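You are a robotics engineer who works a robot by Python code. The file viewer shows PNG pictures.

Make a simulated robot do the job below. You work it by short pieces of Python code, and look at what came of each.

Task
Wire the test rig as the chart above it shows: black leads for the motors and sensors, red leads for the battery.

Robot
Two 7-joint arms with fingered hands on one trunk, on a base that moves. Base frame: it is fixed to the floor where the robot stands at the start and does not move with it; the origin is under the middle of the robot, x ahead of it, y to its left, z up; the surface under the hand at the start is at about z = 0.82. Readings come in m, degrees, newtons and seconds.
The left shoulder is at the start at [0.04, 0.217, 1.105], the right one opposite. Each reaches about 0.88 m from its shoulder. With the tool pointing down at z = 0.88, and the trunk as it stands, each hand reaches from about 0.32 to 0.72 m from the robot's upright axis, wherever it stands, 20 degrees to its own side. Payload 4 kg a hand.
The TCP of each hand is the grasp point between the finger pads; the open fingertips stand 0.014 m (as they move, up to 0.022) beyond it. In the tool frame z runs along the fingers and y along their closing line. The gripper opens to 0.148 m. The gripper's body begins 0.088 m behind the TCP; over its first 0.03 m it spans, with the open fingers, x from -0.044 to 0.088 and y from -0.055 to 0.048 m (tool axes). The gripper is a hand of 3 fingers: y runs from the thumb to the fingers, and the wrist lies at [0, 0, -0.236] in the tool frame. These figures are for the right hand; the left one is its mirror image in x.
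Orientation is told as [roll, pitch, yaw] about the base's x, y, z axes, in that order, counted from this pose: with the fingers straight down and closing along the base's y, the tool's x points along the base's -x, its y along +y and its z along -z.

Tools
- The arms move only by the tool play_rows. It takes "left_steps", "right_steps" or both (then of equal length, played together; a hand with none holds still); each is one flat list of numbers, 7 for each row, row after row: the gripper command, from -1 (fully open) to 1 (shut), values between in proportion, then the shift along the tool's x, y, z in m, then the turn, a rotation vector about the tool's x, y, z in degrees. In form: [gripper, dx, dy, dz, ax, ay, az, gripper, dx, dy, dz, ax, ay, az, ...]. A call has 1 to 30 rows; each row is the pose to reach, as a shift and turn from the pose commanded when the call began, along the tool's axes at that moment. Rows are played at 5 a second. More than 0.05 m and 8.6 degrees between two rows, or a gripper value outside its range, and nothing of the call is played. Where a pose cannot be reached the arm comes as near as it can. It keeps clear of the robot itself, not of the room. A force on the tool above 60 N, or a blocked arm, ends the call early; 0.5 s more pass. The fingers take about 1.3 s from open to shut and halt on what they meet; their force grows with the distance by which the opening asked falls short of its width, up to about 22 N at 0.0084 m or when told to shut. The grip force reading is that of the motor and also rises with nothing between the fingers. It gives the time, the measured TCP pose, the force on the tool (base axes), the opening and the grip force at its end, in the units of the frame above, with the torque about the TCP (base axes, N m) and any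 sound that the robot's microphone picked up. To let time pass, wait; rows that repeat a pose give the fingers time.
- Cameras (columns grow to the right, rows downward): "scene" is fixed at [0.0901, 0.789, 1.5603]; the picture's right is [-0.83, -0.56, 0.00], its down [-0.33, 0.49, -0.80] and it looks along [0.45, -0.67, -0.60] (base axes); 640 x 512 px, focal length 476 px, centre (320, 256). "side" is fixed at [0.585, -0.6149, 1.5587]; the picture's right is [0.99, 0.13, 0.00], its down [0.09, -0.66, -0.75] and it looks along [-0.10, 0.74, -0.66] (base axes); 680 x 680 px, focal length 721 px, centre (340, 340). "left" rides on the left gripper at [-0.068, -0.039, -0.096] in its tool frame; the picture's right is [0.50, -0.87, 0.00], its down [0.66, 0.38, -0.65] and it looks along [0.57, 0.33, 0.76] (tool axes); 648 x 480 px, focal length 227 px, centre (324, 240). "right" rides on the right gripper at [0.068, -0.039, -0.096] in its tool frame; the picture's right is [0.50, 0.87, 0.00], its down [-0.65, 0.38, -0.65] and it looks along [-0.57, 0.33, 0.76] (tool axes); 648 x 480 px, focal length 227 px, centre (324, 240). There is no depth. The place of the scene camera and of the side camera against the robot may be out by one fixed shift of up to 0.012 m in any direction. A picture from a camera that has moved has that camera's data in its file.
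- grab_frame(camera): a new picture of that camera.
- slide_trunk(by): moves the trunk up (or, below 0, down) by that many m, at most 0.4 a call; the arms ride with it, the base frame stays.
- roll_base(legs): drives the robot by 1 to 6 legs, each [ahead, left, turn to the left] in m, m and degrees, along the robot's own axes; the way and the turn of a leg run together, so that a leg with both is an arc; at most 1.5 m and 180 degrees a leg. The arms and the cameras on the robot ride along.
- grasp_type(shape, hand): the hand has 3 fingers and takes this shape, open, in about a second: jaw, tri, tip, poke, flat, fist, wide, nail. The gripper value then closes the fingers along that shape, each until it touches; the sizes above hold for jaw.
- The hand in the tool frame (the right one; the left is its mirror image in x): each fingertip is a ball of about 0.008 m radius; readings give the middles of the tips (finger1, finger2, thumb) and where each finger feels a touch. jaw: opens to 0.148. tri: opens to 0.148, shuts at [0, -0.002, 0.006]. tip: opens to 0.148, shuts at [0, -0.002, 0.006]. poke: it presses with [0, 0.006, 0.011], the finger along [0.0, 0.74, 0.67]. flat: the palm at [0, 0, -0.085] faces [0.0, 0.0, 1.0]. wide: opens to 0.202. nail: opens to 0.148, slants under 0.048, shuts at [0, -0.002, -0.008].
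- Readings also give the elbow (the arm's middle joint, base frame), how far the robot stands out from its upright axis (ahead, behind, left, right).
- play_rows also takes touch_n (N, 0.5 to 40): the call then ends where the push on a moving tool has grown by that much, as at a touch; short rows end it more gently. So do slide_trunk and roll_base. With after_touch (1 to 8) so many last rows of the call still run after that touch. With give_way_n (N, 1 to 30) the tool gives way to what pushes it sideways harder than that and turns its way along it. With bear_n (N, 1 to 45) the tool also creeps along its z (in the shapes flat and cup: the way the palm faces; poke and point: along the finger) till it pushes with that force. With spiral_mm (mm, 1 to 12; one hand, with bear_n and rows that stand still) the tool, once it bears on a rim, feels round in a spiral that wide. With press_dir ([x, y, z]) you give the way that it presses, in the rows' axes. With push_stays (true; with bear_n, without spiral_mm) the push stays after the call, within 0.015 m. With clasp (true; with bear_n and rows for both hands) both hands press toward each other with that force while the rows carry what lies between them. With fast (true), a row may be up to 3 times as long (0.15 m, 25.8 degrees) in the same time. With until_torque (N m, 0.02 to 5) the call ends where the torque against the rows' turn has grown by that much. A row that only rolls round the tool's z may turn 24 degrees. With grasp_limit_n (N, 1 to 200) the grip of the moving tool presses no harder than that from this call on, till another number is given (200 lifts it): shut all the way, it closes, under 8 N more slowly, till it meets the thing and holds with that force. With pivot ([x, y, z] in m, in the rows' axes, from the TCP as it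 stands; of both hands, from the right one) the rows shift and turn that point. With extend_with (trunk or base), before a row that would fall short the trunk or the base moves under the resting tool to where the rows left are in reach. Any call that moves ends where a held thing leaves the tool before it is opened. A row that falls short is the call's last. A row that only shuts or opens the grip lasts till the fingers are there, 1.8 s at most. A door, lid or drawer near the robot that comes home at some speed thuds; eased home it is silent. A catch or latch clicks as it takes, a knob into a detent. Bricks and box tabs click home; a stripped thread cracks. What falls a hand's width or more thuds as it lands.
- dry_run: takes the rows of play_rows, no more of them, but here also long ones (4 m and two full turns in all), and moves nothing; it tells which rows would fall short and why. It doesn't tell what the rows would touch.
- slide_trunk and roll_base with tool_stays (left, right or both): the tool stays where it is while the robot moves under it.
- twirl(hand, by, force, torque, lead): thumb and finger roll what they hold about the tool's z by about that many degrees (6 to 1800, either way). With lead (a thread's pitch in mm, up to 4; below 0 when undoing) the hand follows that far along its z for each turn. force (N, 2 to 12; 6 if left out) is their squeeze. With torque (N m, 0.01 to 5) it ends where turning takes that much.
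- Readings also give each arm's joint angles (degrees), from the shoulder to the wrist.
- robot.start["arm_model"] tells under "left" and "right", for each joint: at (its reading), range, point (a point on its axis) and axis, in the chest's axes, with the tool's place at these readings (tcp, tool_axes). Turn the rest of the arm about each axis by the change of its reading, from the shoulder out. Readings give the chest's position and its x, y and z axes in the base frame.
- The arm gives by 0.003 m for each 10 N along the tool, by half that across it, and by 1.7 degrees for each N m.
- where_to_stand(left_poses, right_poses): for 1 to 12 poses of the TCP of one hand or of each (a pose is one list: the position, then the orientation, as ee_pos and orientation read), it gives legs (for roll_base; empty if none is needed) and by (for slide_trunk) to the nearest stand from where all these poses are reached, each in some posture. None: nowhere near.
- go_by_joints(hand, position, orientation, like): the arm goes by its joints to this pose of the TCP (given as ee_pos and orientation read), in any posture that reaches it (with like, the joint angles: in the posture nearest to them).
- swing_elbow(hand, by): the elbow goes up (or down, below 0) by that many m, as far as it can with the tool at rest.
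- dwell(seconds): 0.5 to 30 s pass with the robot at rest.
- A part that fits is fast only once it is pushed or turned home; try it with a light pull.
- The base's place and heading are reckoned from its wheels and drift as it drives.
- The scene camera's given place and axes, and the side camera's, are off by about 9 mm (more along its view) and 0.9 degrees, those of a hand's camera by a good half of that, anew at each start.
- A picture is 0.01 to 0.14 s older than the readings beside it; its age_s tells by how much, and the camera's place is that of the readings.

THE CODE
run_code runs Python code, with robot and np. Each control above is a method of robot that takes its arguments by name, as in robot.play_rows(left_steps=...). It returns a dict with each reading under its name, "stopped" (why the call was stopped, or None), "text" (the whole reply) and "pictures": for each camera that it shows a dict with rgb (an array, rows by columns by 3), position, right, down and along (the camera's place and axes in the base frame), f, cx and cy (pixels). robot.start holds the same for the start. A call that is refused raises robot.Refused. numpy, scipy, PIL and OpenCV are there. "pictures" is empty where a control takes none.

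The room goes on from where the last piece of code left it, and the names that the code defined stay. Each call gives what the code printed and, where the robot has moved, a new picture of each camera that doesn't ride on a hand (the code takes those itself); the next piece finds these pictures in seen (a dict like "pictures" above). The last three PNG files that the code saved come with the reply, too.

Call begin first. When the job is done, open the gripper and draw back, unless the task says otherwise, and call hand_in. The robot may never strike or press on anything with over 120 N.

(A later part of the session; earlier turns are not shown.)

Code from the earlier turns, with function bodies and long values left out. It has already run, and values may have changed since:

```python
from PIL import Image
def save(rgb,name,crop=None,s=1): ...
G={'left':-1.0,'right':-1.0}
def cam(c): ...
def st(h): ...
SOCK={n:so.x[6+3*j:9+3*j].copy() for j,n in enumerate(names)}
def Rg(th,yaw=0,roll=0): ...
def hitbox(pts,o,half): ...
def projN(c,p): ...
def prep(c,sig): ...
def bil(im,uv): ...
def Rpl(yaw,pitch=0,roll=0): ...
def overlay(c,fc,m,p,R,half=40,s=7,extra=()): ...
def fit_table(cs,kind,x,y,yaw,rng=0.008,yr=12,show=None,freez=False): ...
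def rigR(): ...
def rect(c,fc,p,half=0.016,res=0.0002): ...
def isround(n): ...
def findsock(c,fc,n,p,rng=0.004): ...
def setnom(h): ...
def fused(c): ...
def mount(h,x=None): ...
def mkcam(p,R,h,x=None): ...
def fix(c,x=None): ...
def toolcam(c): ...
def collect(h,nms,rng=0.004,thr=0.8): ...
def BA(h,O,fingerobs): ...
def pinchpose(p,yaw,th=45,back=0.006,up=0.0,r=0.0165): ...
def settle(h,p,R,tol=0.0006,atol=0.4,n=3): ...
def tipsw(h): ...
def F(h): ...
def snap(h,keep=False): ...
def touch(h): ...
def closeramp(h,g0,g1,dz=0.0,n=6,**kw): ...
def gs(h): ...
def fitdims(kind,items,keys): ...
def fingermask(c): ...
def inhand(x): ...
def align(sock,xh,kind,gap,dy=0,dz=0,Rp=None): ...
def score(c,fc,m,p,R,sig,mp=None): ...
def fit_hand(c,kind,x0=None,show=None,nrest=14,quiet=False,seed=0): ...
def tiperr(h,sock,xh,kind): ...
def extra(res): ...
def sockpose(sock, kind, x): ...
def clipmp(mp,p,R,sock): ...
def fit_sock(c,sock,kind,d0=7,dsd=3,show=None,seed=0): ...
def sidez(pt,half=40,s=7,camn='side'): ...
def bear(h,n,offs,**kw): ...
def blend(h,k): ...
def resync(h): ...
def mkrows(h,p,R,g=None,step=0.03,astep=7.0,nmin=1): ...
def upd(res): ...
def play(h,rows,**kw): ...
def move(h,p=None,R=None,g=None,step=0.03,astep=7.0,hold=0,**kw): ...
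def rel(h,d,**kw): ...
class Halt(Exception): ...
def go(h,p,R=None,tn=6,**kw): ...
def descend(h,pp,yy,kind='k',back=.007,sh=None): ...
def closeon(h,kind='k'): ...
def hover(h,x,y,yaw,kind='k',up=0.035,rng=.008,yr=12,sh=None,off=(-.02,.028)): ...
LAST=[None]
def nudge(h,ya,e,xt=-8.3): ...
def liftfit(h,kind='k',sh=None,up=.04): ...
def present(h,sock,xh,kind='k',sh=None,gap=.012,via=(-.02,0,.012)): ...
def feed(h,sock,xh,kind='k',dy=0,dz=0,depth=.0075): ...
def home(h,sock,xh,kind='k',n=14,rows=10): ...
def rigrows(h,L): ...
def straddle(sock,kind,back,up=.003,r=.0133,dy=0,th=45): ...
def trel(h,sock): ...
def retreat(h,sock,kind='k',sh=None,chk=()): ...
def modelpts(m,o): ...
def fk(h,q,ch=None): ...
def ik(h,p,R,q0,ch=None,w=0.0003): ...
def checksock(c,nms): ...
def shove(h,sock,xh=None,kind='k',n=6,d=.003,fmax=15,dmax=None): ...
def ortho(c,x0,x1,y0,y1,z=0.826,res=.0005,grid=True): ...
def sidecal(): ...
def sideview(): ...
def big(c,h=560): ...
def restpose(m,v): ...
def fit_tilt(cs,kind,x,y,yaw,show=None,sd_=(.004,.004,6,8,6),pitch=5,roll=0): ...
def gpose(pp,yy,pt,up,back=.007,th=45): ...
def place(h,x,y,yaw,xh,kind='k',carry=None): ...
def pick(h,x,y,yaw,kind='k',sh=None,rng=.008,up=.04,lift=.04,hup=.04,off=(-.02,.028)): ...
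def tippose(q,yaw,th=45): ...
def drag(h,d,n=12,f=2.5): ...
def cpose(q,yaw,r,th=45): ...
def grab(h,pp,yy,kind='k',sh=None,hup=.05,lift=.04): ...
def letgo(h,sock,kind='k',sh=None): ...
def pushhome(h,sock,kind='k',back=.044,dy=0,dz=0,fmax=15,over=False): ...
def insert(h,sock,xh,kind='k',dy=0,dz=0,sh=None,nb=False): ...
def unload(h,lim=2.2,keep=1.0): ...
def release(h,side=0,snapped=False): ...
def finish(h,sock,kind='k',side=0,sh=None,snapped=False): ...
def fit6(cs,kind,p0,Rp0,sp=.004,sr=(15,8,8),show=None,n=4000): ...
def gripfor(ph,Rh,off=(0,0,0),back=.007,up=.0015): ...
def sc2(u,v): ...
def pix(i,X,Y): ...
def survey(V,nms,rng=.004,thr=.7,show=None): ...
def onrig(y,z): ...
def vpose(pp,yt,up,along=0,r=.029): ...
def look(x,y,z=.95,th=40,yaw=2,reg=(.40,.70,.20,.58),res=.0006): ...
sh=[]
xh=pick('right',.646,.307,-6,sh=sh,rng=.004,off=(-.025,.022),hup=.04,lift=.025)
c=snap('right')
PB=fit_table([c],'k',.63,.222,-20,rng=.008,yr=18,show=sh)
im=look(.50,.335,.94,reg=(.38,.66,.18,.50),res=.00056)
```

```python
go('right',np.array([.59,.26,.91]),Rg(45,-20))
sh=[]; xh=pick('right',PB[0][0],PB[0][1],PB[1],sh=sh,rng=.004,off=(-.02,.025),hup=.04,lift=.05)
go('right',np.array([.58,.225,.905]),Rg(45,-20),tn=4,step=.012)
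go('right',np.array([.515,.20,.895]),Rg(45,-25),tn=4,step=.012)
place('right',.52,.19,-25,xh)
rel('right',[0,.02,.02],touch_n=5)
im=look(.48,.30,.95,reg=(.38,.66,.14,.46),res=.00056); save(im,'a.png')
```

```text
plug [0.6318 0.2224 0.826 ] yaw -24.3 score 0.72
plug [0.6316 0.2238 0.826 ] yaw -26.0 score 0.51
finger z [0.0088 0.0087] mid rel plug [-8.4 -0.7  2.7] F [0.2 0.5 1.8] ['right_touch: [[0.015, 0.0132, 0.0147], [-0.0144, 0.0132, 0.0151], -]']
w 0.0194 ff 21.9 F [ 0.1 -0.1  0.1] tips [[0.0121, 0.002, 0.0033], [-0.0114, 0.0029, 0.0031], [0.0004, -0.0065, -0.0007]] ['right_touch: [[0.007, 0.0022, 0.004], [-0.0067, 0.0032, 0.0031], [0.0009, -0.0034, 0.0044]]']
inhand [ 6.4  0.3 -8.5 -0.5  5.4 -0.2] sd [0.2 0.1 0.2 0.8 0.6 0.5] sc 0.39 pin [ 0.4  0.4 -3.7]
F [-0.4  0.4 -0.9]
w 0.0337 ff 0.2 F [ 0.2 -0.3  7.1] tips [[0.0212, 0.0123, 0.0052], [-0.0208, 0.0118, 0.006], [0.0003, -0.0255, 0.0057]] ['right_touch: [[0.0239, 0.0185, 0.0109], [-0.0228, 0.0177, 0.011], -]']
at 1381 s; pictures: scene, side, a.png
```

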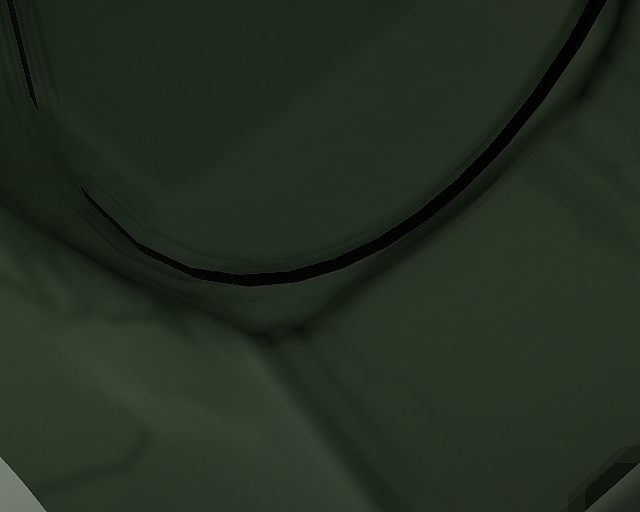

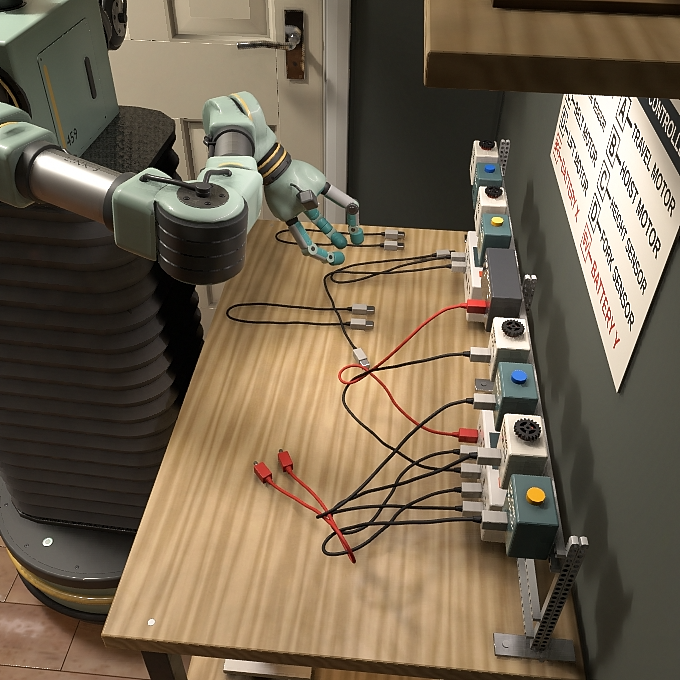

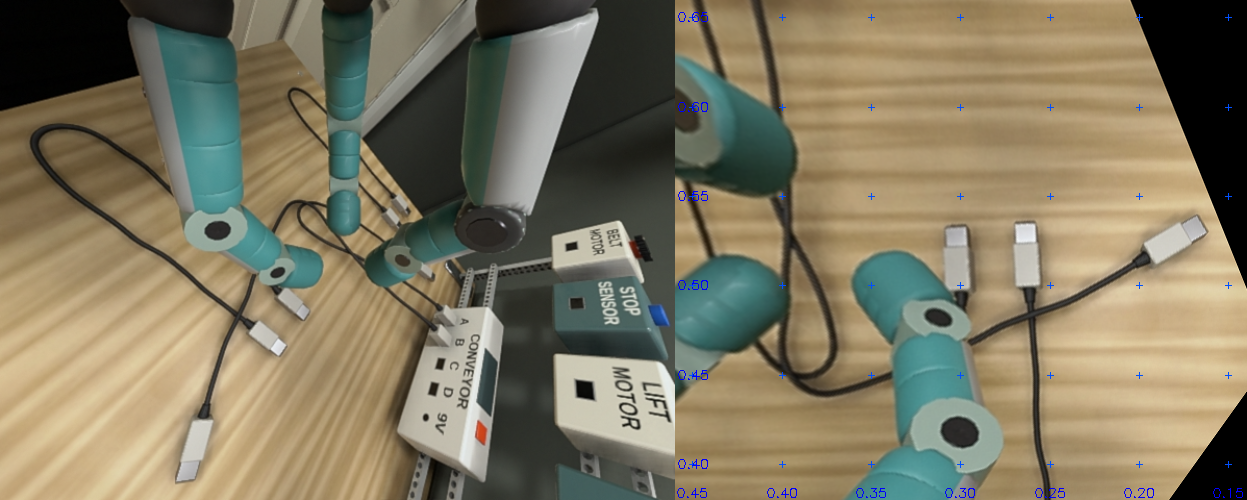

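```python
go('right',np.array([.59,.48,.94]),Rg(45,8))
sh=[]; xh=pick('right',.637,.478,11,sh=sh,rng=.008)
go('right',np.array([.61,.46,.93]),Rg(45,5),tn=4,step=.012)
xh=present('right','stop',xh,sh=sh); print(F('right'))
save(np.hstack(sh),'b.png',s=.7)
```

```text
plug [0.64   0.4789 0.826 ] yaw 14.5 score 0.61
plug [0.6392 0.4792 0.826 ] yaw 13.7 score 0.53
finger z [0.0084 0.0085] mid rel plug [-6.8  1.1  2.5] F [0.1 0.  1.7] ['right_touch: [[0.0141, 0.0129, 0.015], [-0.0137, 0.0122, 0.0145], -]']
w 0.02 ff 22.1 F [ 0.2 -0.2 -0.1] tips [[0.0115, 0.0019, 0.0041], [-0.0117, 0.0024, 0.0036], [-0.0003, -0.0071, -0.0001]] ['right_touch: [[0.0074, 0.0028, 0.0027], [-0.0064, 0.0026, 0.0033], [0.0014, -0.0029, 0.0056]]']
inhand [ 7.3  0.6 -8.9  1.2  5.4 -0.9] sd [0.1 0.1 0.1 0.2 0.1 0.1] sc 0.40 pin [ 0.2  0.5 -4.6]
inhand [ 7.6  0.8 -9.   1.1  4.8 -0.2] sd [0.1 0.1 0.3 0.5 0.2 0.2] sc 0.36 pin [ 0.4  0.9 -4.2]
sock seen [ 0.  -0.4 -1. ] 0.87 tip [-12.7   0.1   0.3] q [84.0, 3.2, -86.4, 86.2, 65.2, -101.1, -68.6]
[ 0.6 -0.2  0. ]
at 1414 s; pictures: scene, side, b.png
```

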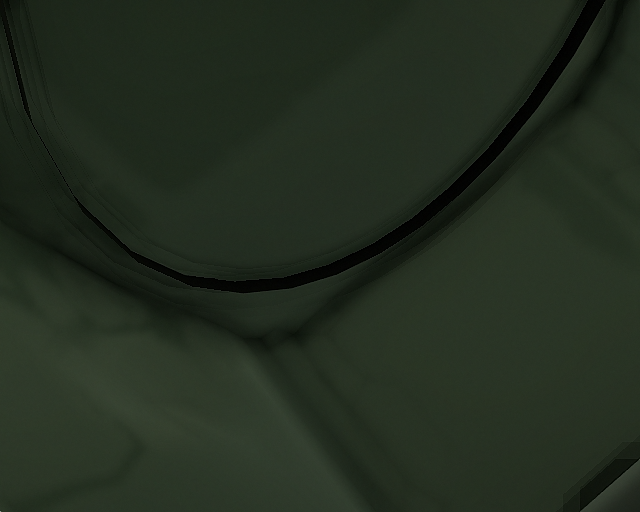

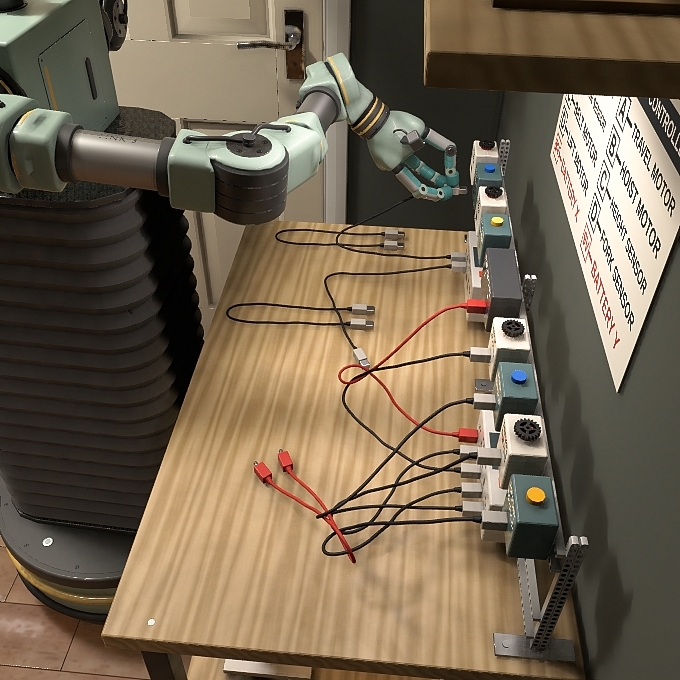

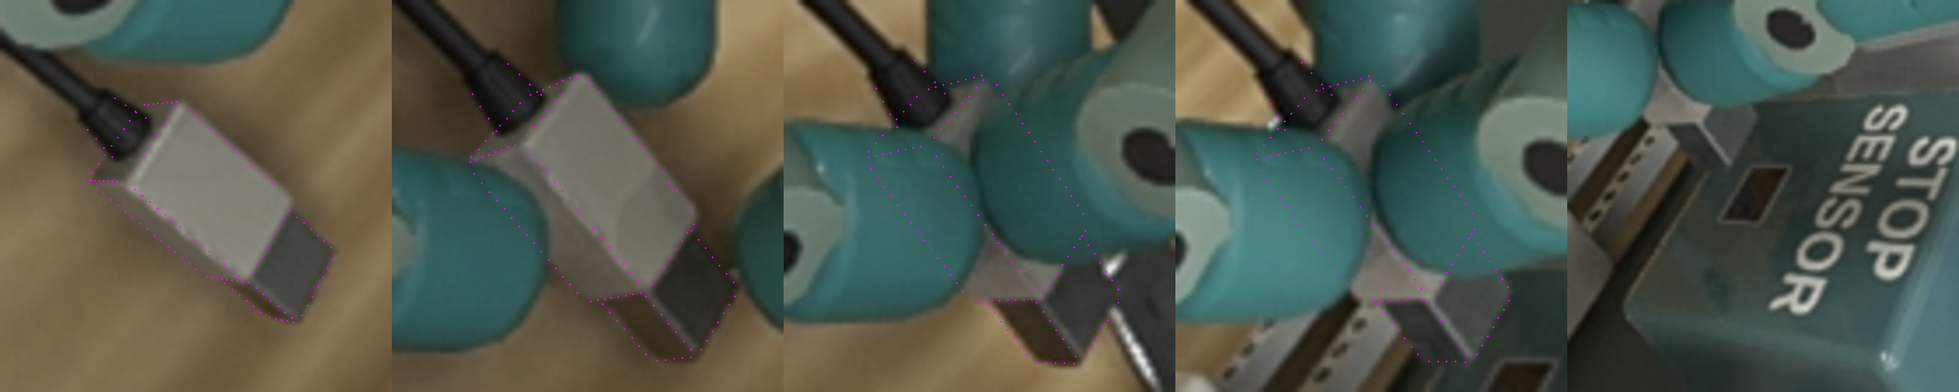

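```python
sh=[]; ok,x=insert('right','stop',xh,dy=-.0002,dz=-.0003,sh=sh); print(ok,x)
if ok or x[0]>4:
    print(finish('right','stop',sh=sh,snapped=ok))
save(np.hstack([big(LAST[0])]+sh),'c.png',s=.8)
```

```text
fed [ 5.3  0.1 -0.4] F [-2.  -0.2  0. ] stop
  shove [ 6.1 -0.2  0.6] [-3.6  0.  -0.5] 0.0183
  shove [ 8.5  0.1 -0.3] [-7.  -0.7  1.4] 0.0184
  shove [9.4 0.8 1. ] [-9.7 -1.6  1.2] 0.0204
>> heard: snap
  shove [14.2  0.2  0.1] [-8.  -0.7  1.5] 0.0204
insock stop [12.  -0.6  0.5  0.5  0.4 -1. ] sd [0.  0.  0.  0.2 0.  0. ] sc 0.35
True [11.9845 -0.5833  0.4771  0.5252  0.3682 -1.0008]
unloaded F [-1.6  0.8  0.7]
w 0.0251 ff 0.1 F [-0.1  0.3 -0.6] tips [[0.0143, 0.0054, 0.0037], [-0.0145, 0.0045, 0.0033], [0.0005, -0.0074, -0.0001]] []
straddle [[-36.0, -9.2, 3.1], [-36.2, 8.4, 3.5], [-25.5, -0.3, 13.6]] [-0.1  0.4  0.3]
  shove [-34.7  -1.7   2.2] [0.1 0.2 0.7] 0.0055
  shove [-32.8  -0.    2.8] [ 0.5  1.2 -1. ] 0.0057
  shove [-30.    1.1   2.6] [-3.7  0.7  1.1] 0.0053
  shove [-28.1  -0.1   3.4] [-8.9 -1.6  0.8] 0.0055
insock stop [11.8 -0.9 -0.2  1.3 -1.3 -0.6] sd [0.  0.  0.1 0.  0.4 0.1] sc 0.82
(True, array([11.755 , -0.8592, -0.17  ,  1.2794, -1.334 , -0.5967]))
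at 1440 s; pictures: scene, side, c.png
```

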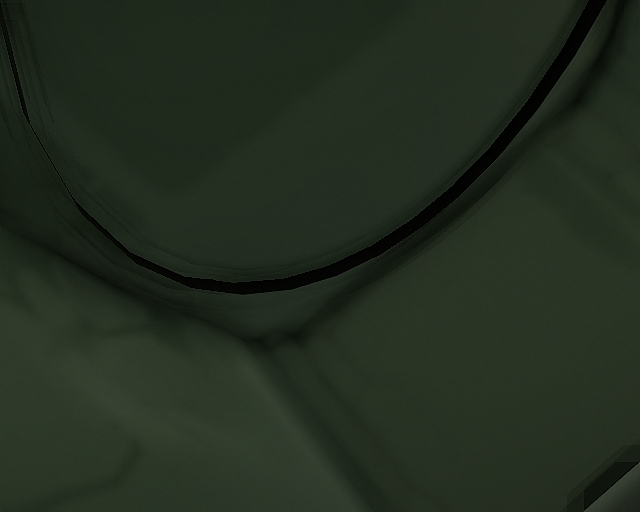

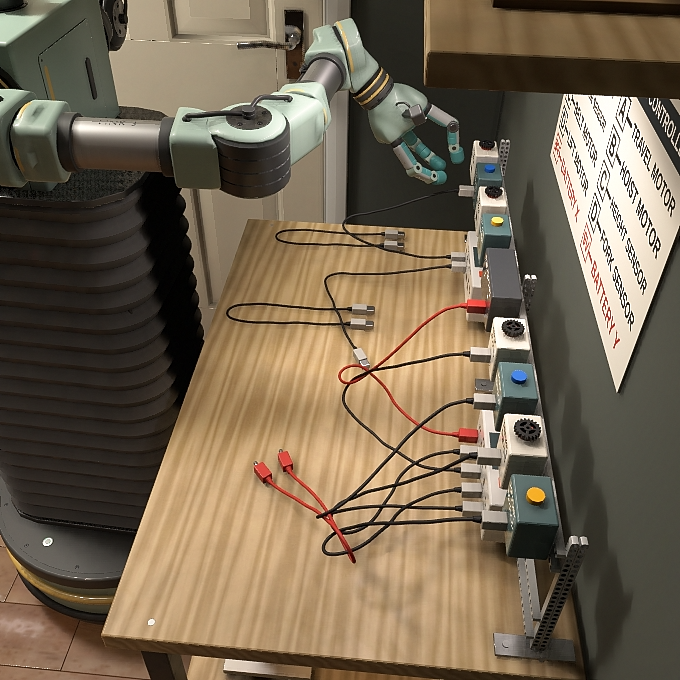

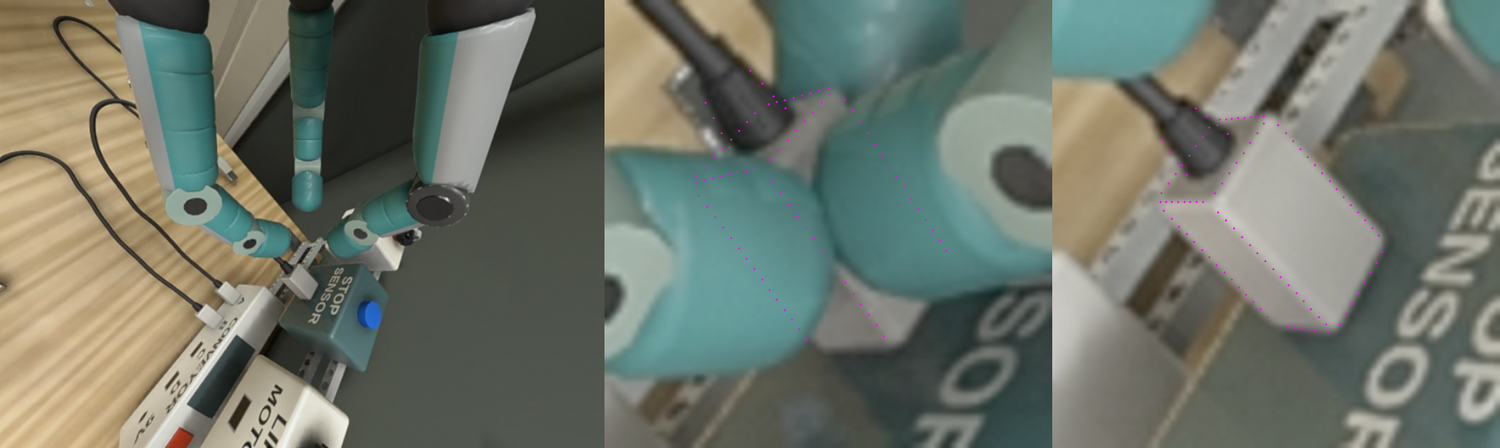

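```python
go('right',np.array([.57,.50,1.04]),Rg(45,2))
go('right',np.array([.53,.525,.96]),Rg(45,2),hold=1); c=snap('right'); st('right')
sh=[]; xh=pick('right',.544,.495,2,sh=sh,rng=.004,off=(-.02,.028))
save(np.hstack([big(c),big(snap('right'))]),'a.png',s=.8); save(np.hstack(sh),'b.png',s=.6)
```

```text
right p [np.float64(0.5306509742750685), np.float64(0.5272105691605907), np.float64(0.9595007013084502)] o [np.float64(-45.12168091963963), np.float64(-0.14064958578233544), np.float64(92.22476590088066)] F [-0.2, -0.1, 1.2] w 0.0254 ff 0.1 q [84.0, -11.4, -91.5, 85.5, 76.1, -113.2, -48.9] el [0.3656, 0.2358, 1.1349]
plug [0.5443 0.4946 0.826 ] yaw 2.1 score 0.59
plug [0.5449 0.4945 0.826 ] yaw 1.4 score 0.51
finger z [0.0085 0.0094] mid rel plug [-9.1  1.   3. ] F [-0.6 -0.8  1.1] ['right_touch: [[0.0132, 0.0128, 0.0148], [-0.0141, 0.0133, 0.015], -]']
w 0.0199 ff 21.7 F [ 0.7  0.5 -0.7] tips [[0.0115, 0.0032, 0.0028], [-0.012, 0.0026, 0.0016], [0.0005, -0.0054, 0.0006]] ['right_touch: [[0.0073, 0.0029, 0.0021], [-0.0067, 0.002, 0.0019], [-0.002, -0.0026, 0.0057]]']
inhand [ 8.3 -0.2 -9.3  0.   7.2 -0.4] sd [0.3 0.2 0.3 0.6 0.9 0.6] sc 0.39 pin [-0.6 -0.1 -4.6]
at 1464 s; pictures: scene, side, a.png, b.png
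```

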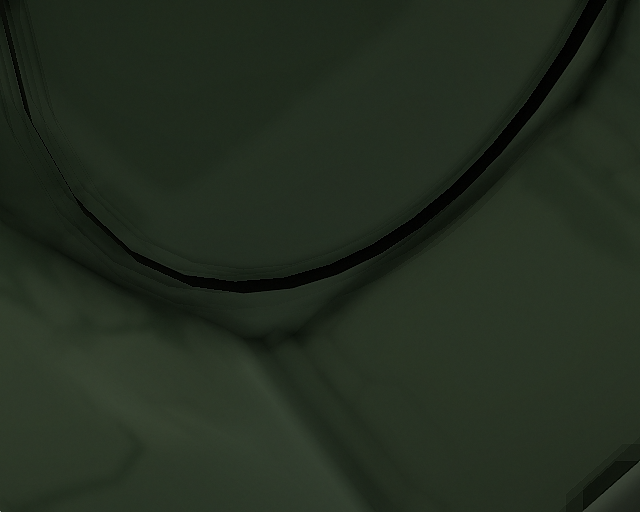

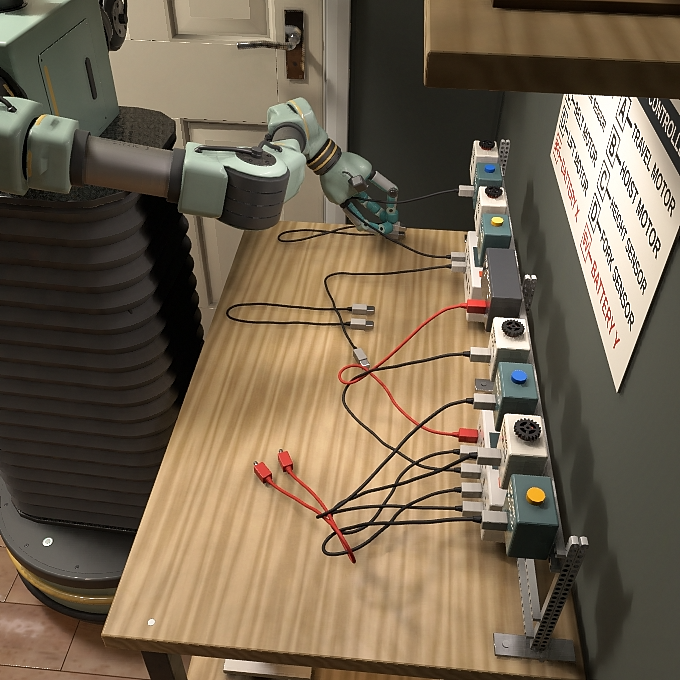

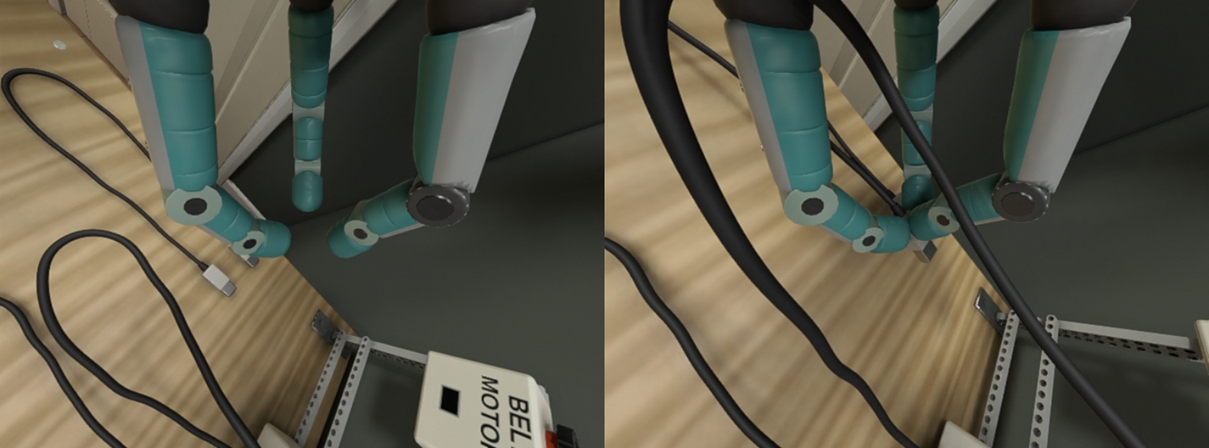

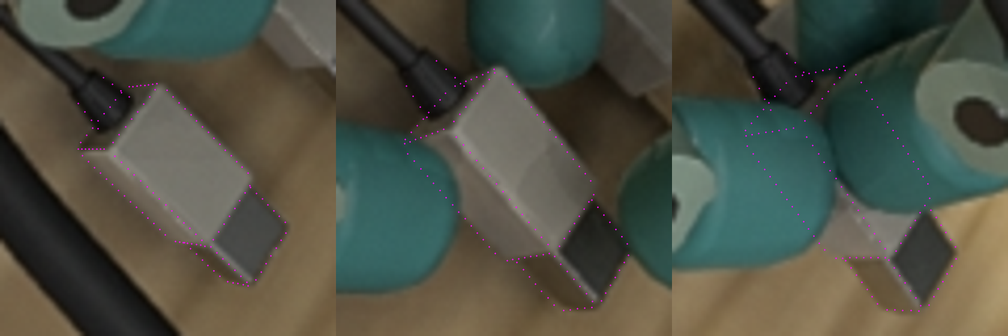

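```python
go('right',np.array([.525,.497,.95]),tn=4,step=.012); c1=snap('right')
go('right',np.array([.49,.485,1.0]),tn=4,step=.012)
go('right',np.array([.48,.41,1.0]),tn=4,step=.012); c2=snap('right')
go('right',np.array([.50,.35,.97]),tn=4,step=.012,hold=1); c3=snap('right'); st('right')
save(np.hstack([big(c1),big(c2),big(c3)]),'c.png',s=.75)
```

```text
right p [np.float64(0.5009536627714336), np.float64(0.351434422648266), np.float64(0.9701067761899931)] o [np.float64(-45.00305113980642), np.float64(-0.09035921594215882), np.float64(91.72108734710098)] F [0.6, 0.1, -0.6] w 0.0126 ff 21.4 q [85.7, 15.4, -92.9, 120.2, 81.7, -121.4, -38.0] el [0.3683, 0.0679, 1.146]
at 1478 s; pictures: scene, side, c.png
```

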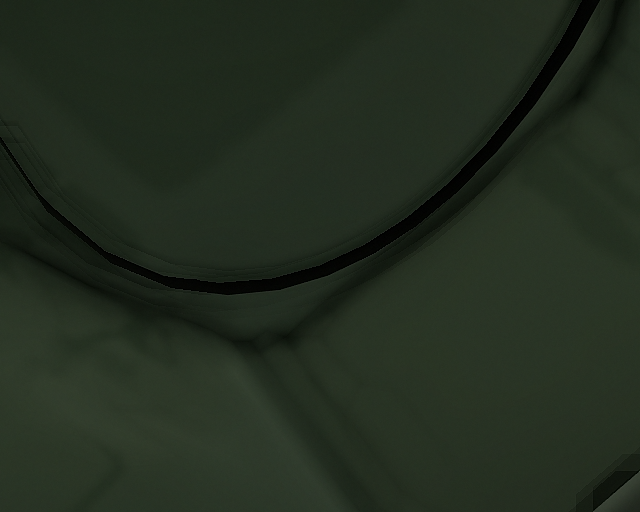

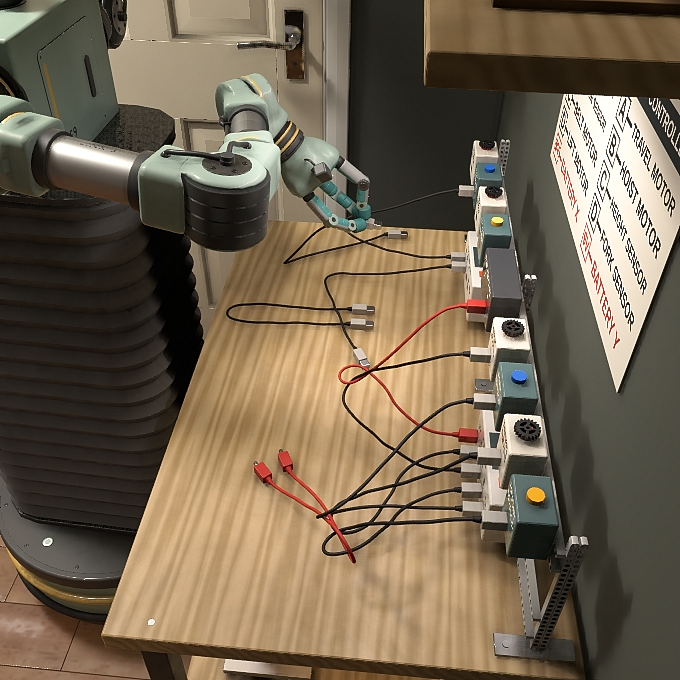

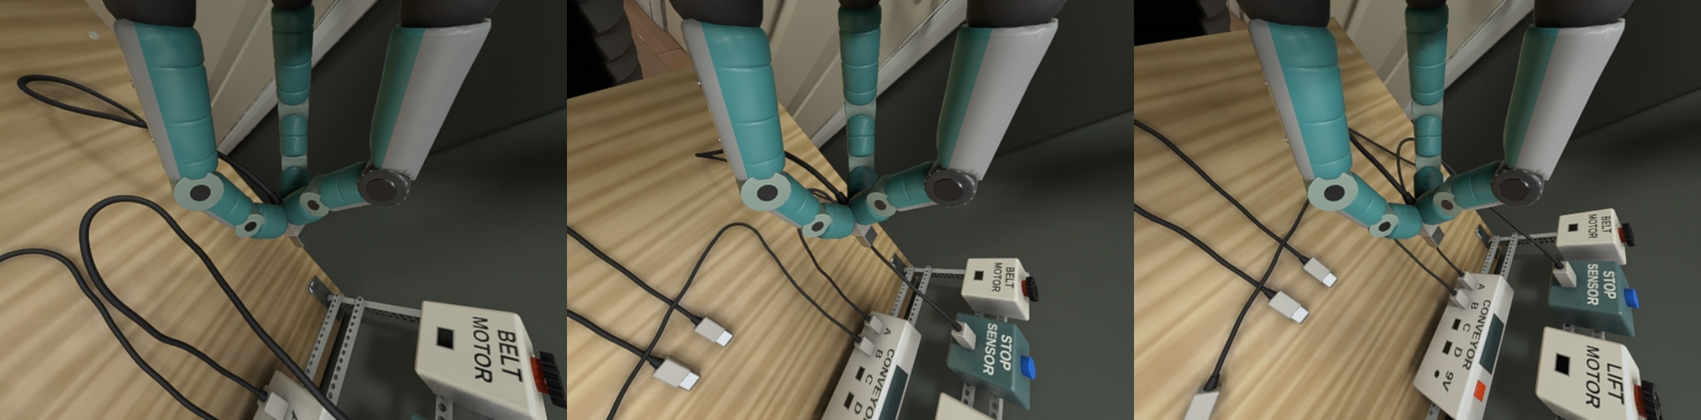

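```python
def sc_(s=5,crop=(260,190,500,300)): return np.array(Image.fromarray(cam('side')['rgb']).crop(crop).resize(((crop[2]-crop[0])*s,(crop[3]-crop[1])*s),Image.BICUBIC))
ims=[sc_()]
go('right',np.array([.53,.335,.915]),tn=4,step=.012,hold=1); ims.append(sc_())
go('right',np.array([.57,.335,.895]),tn=4,step=.012,hold=1); ims.append(sc_())
save(np.vstack(ims),'a.png',s=.7)
```

```text
at 1484 s; pictures: scene, side, a.png
```

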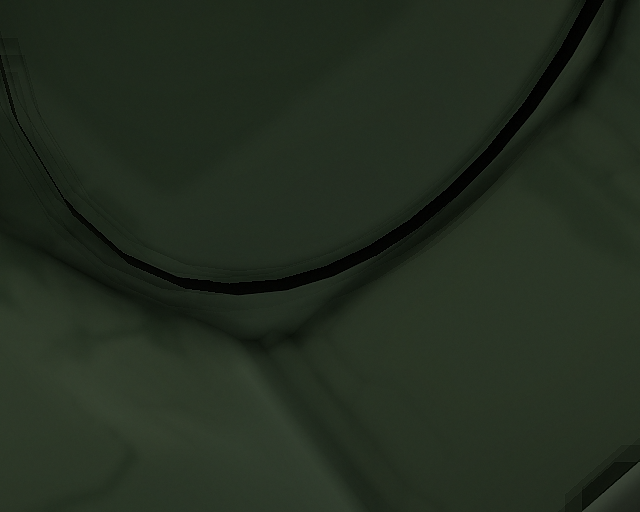

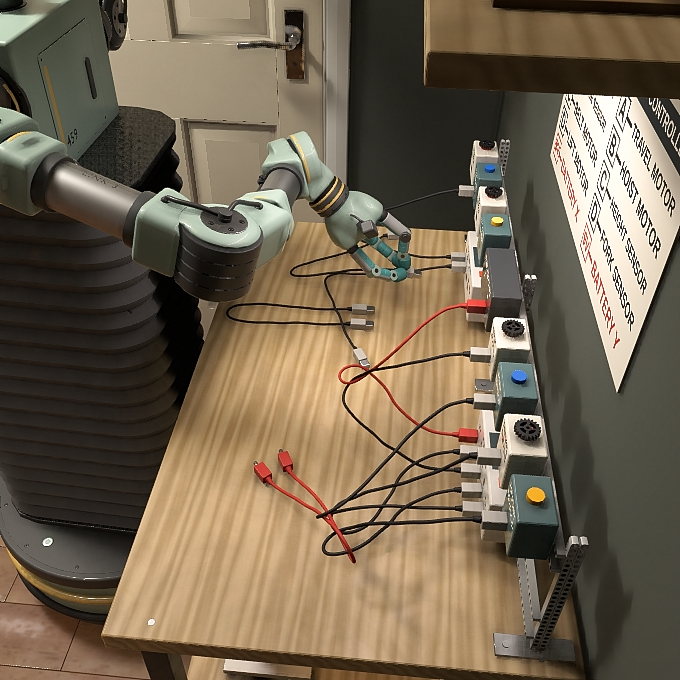

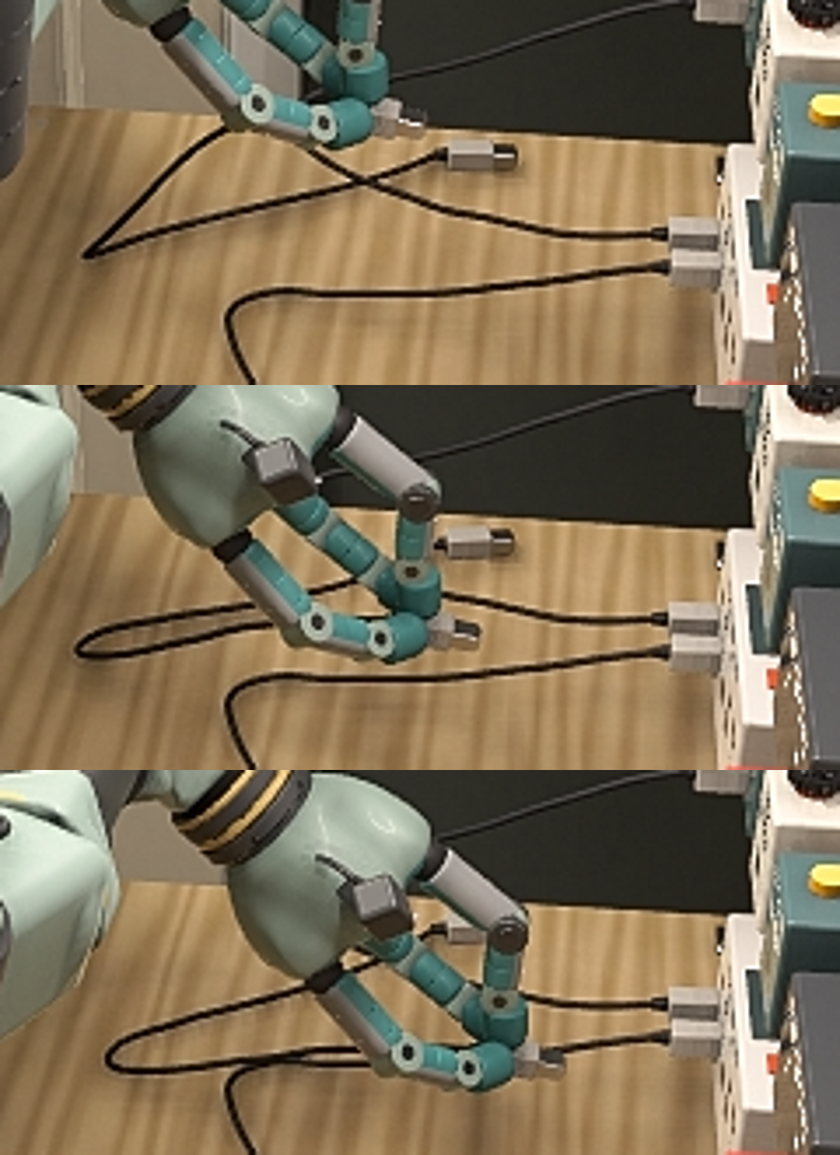

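```python
sh=[]; xh=present('right','cC',xh,sh=sh,via=(-.012,-.008,.005))
save(np.hstack([big(LAST[0])]+sh),'b.png',s=.8); save(sc_(),'c.png',s=.7)
```

```text
inhand [  9.   -0.7 -11.4   2.4   9.2  -0.5] sd [0.1 0.1 0.2 0.3 0.4 0.3] sc 0.40 pin [ 0.6 -0.6 -4.1]
sock seen [-0.   1.2 -1.8] 0.98 tip [-12.9   0.6  -4.6] q [74.1, 13.5, -94.7, 91.0, 47.2, -88.5, -66.1]
at 1488 s; pictures: scene, side, b.png, c.png
```

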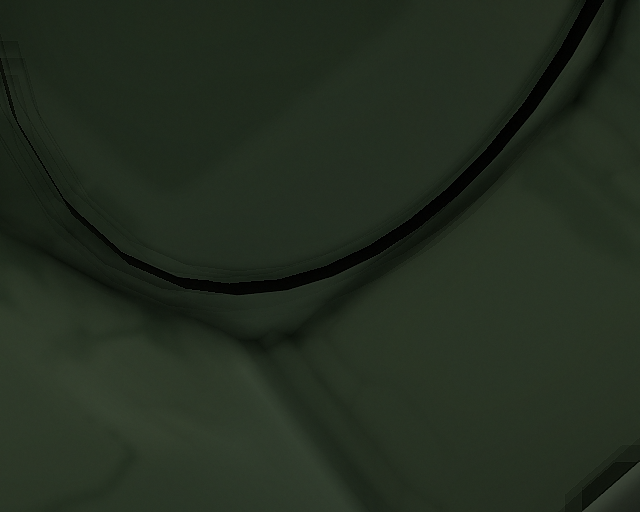

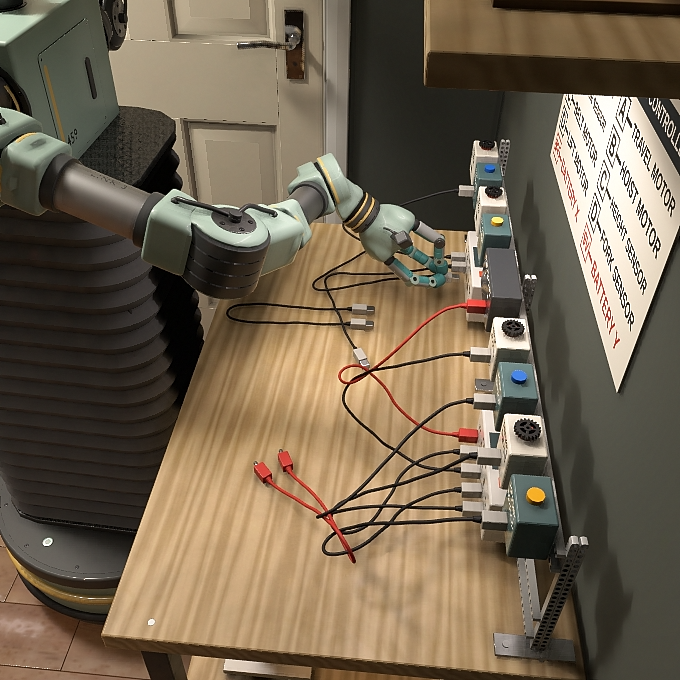

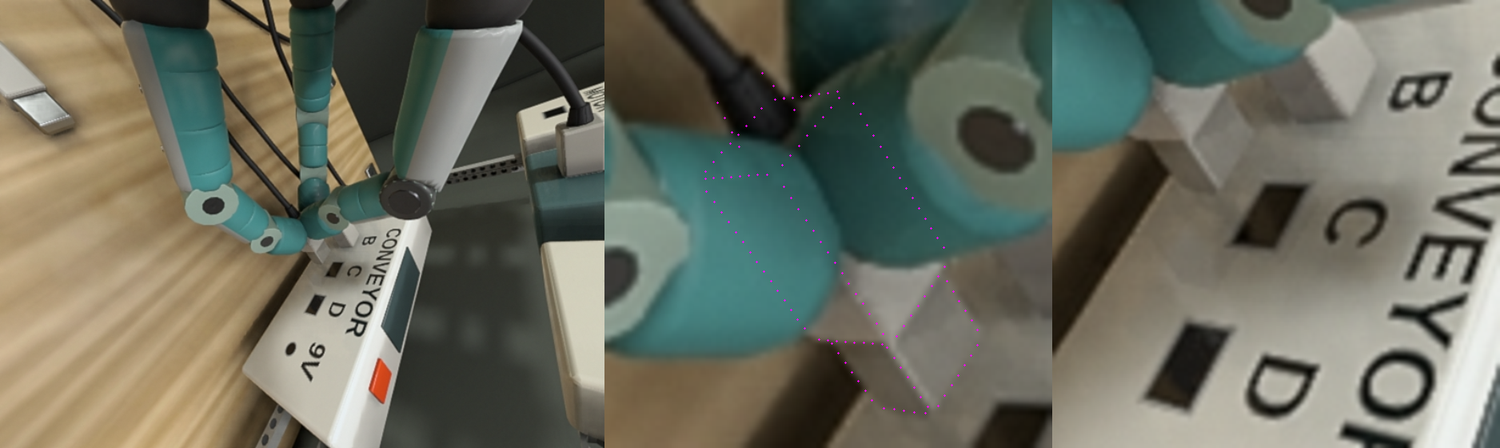

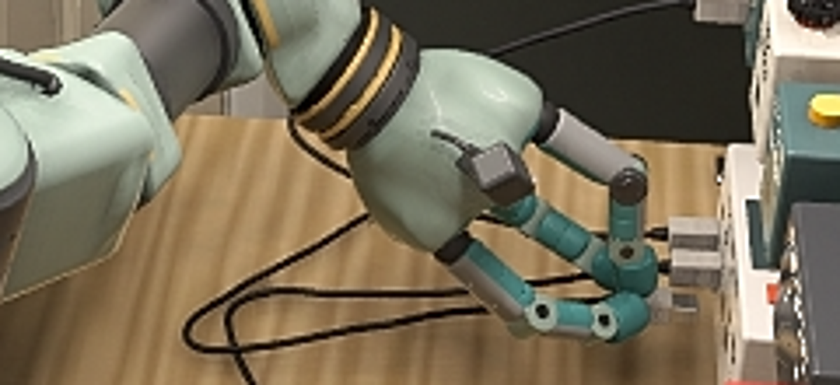

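```python
def refine(h,sock,xh,kind='k',sh=None,gap=.011,n=2):
    p,R=align(sock,xh,kind,gap); go(h,p,R,step=.005,hold=3,tn=3); offs=[]
    for i in range(n):
        if i: play(h,[[G[h],0,0,0,0,0,0]]*2)
        c=snap(h); LAST[0]=c; xh=fit_hand(c,kind,xh,show=sh if i==n-1 else None)
        r_=findsock(c,fix(c),sock,SOCK[sock]); offs.append(rigR().T@(r_[0]-SOCK[sock])); print('seen',(offs[-1]*1000).round(1),'%.2f'%r_[1],'tip',tiperr(h,sock,xh,kind))
    return xh,np.mean(offs,0)
sh=[]; xh,off=refine('right','cC',xh,sh=sh); gs('right'); save(np.hstack([big(LAST[0])]+sh),'a.png',s=.8)
```

```text
inhand [  8.6  -0.9 -11.1   2.4   7.9  -1.8] sd [0.1 0.1 0.2 0.3 1.4 1.1] sc 0.36 pin [ 0.6 -0.6 -4.1]
seen [ 0.  -0.2  0. ] 0.98 tip [-11.4  -0.3   1.2]
inhand [  8.6  -0.8 -11.1   2.6   8.9  -0.8] sd [0.1 0.1 0.2 0.4 0.3 0.3] sc 0.37 pin [ 0.6 -0.6 -4.1]
seen [0. 0. 0.] 0.98 tip [-11.4   0.3   0.6]
w 0.0113 ff 22.2 F [-0.7  0.5  0.3] tips [[0.0124, 0.0027, 0.0031], [-0.0112, 0.0022, 0.0036], [0.0003, -0.0024, 0.0008]] ['right_touch: [[0.0076, 0.003, 0.0035], [-0.0069, 0.0011, 0.0035], [0.0003, 0.0012, 0.0041]]']
at 1489 s; pictures: scene, side, a.png
```

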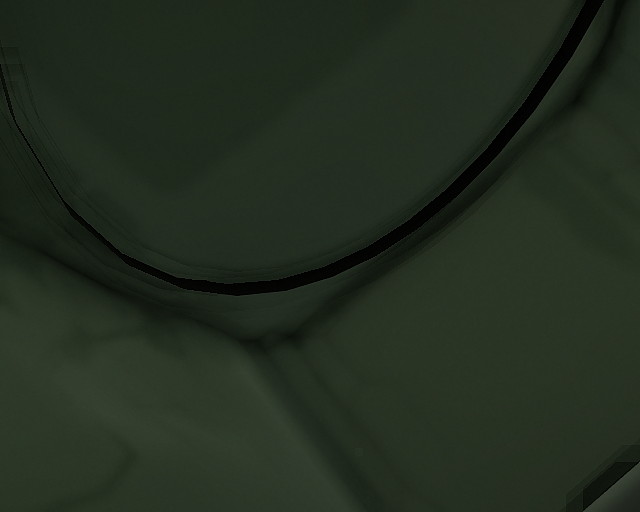

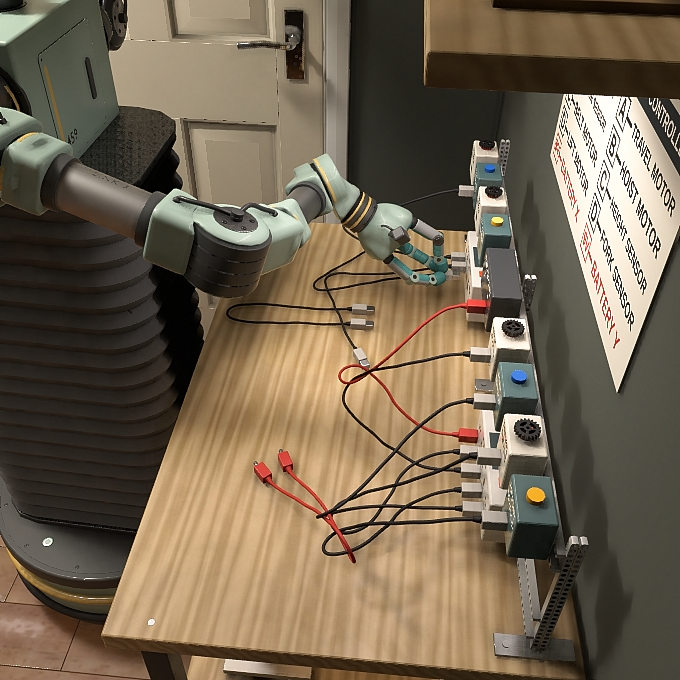

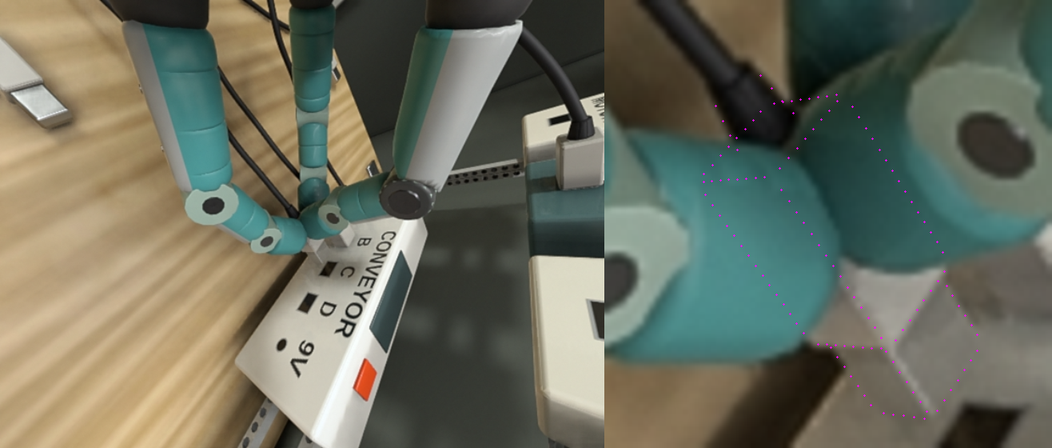

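```python
def nbinsert(h,sock,xh,kind='k',dy=0,dz=0,sh=None,need=4.3):
    ok,x=insert(h,sock,xh,kind,dy=dy,dz=dz,sh=sh,nb=True)
    for i in range(2):
        if ok or x[0]>need or x[0]<1.5: break
        ok=shove(h,sock,xh,kind,n=2,d=.0015,fmax=9,dmax=5.5)
        c=snap(h); LAST[0]=c; x=fit_sock(c,sock,kind,d0=x[0]+1,dsd=2,show=sh)
    return ok,x
sh=[]; ok,x=nbinsert('right','cC',xh,dy=0,dz=0,sh=sh); print(ok,x)
if ok or x[0]>4:
    print(finish('right','cC',side=-1,sh=sh,snapped=ok))
save(np.hstack([big(LAST[0])]+sh),'b.png',s=.7)
```

```text
fed [3.4 0.3 1. ] F [-0.5 -1.  -0.7] stop
  shove [3.8 0.7 1.3] [-3.5 -0.8  1.8] 0.0102
  shove [5.8 0.6 2. ] [-7.  -1.7  1.5] 0.0103
insock cC [ 5.5 -0.   0.3  1.   1.9 -2.6] sd [0.2 0.  0.1 0.2 0.9 0.6] sc 0.35
False [ 5.4817 -0.0044  0.2963  0.9986  1.9147 -2.6234]
unloaded F [-0.5  0.7 -0.5]
w 0.0183 ff 0.0 F [-0.3 -0.2  0.3] tips [[0.0159, 0.0093, 0.0062], [-0.0165, 0.0083, 0.0061], [0.0003, -0.0177, 0.0065]] []
insock cC [ 4.4 -0.5 -0.2  4.8 -0.2  0.5] sd [0.1 0.1 0.1 0.2 0.2 0.1] sc 0.52
straddle [[-41.7, -10.1, 4.4], [-41.2, 9.5, 3.4], [-29.5, -0.6, 15.1]] [0.9 0.6 0.5]
  shove [-37.4   1.5   4. ] [-0.5  1.2  0.5] 0.0056
  shove [-35.5   1.4   3.4] [-1.  -0.3  0.9] 0.0054
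  shove [-35.4  -0.5   4.3] [-4.  -0.5  0.3] 0.0076
  shove [-32.8   1.    2.4] [-7.8  1.3  1.5] 0.0058
>> heard: snap
  shove [-28.8  -0.9   5. ] [-6.5  0.2  1.2] 0.0054
insock cC [11.   0.4  0.2  1.9 -0.3 -0.7] sd [0.1 0.  0.  0.  0.2 0.1] sc 0.70
(True, array([11.0017,  0.3645,  0.1734,  1.8963, -0.3161, -0.6878]))
at 1513 s; pictures: scene, side, b.png
```

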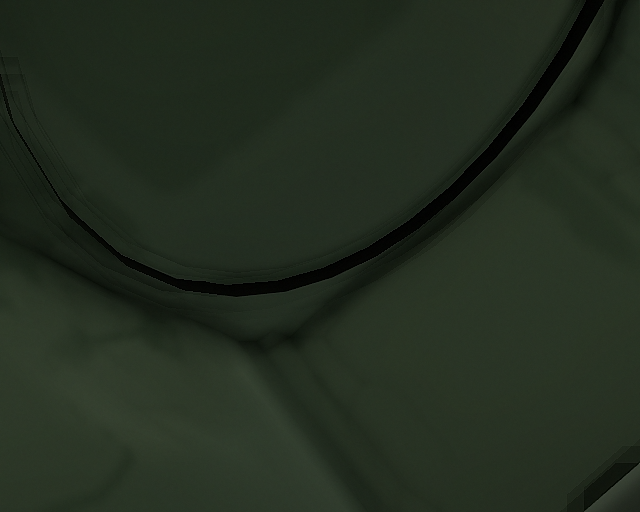

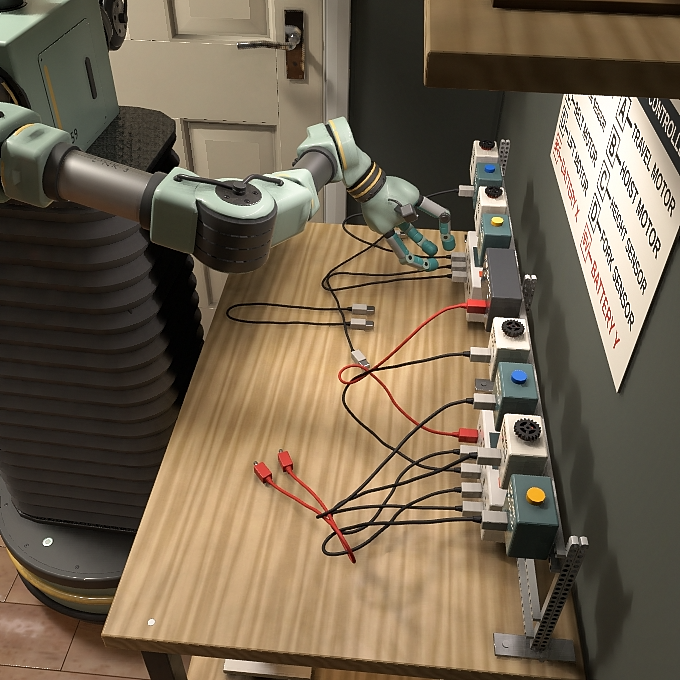

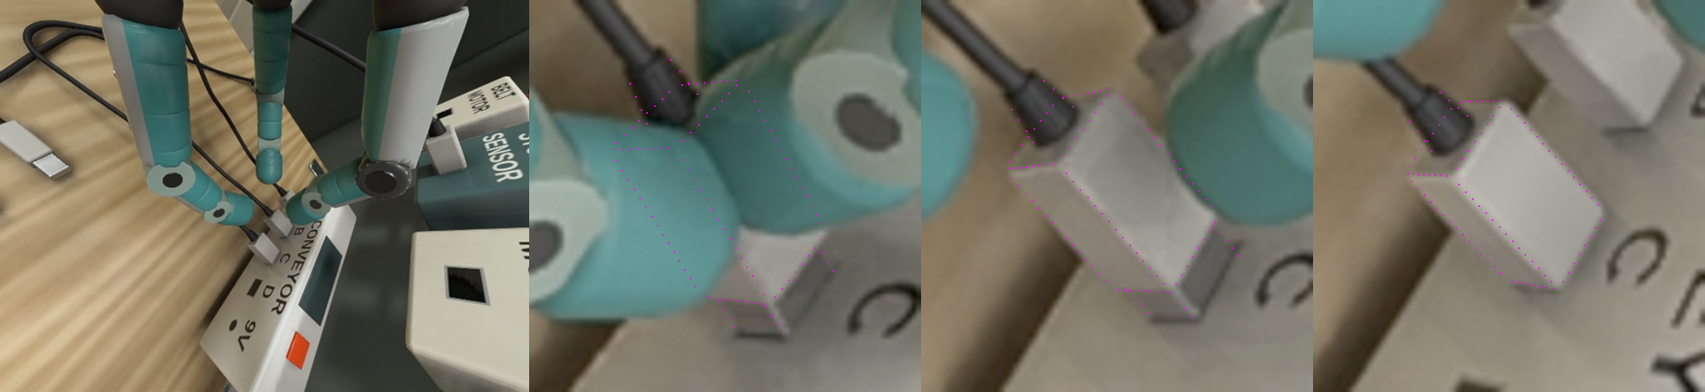

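```python
rel('right',[-.02,-.03,.02],touch_n=5)
go('right',np.array([.55,.34,1.04]),Rg(45,2))
go('right',np.array([.52,.54,1.04]),Rg(45,2))
im=look(.52,.55,.98,th=35,yaw=10,reg=(.38,.66,.30,.60),res=.00056); save(im,'c.png'); st('right')
```

```text
right p [np.float64(0.5212056095194201), np.float64(0.5513024925255561), np.float64(0.9802135180798041)] o [np.float64(-35.01252597231909), np.float64(-0.10263078721313397), np.float64(100.11657363570475)] F [0.2, -0.3, 0.1] w 0.0255 ff 0.0 q [89.0, -12.7, -88.3, 79.4, 86.8, -104.6, -64.7] el [0.3637, 0.2466, 1.1688]
at 1533 s; pictures: scene, side, c.png
```

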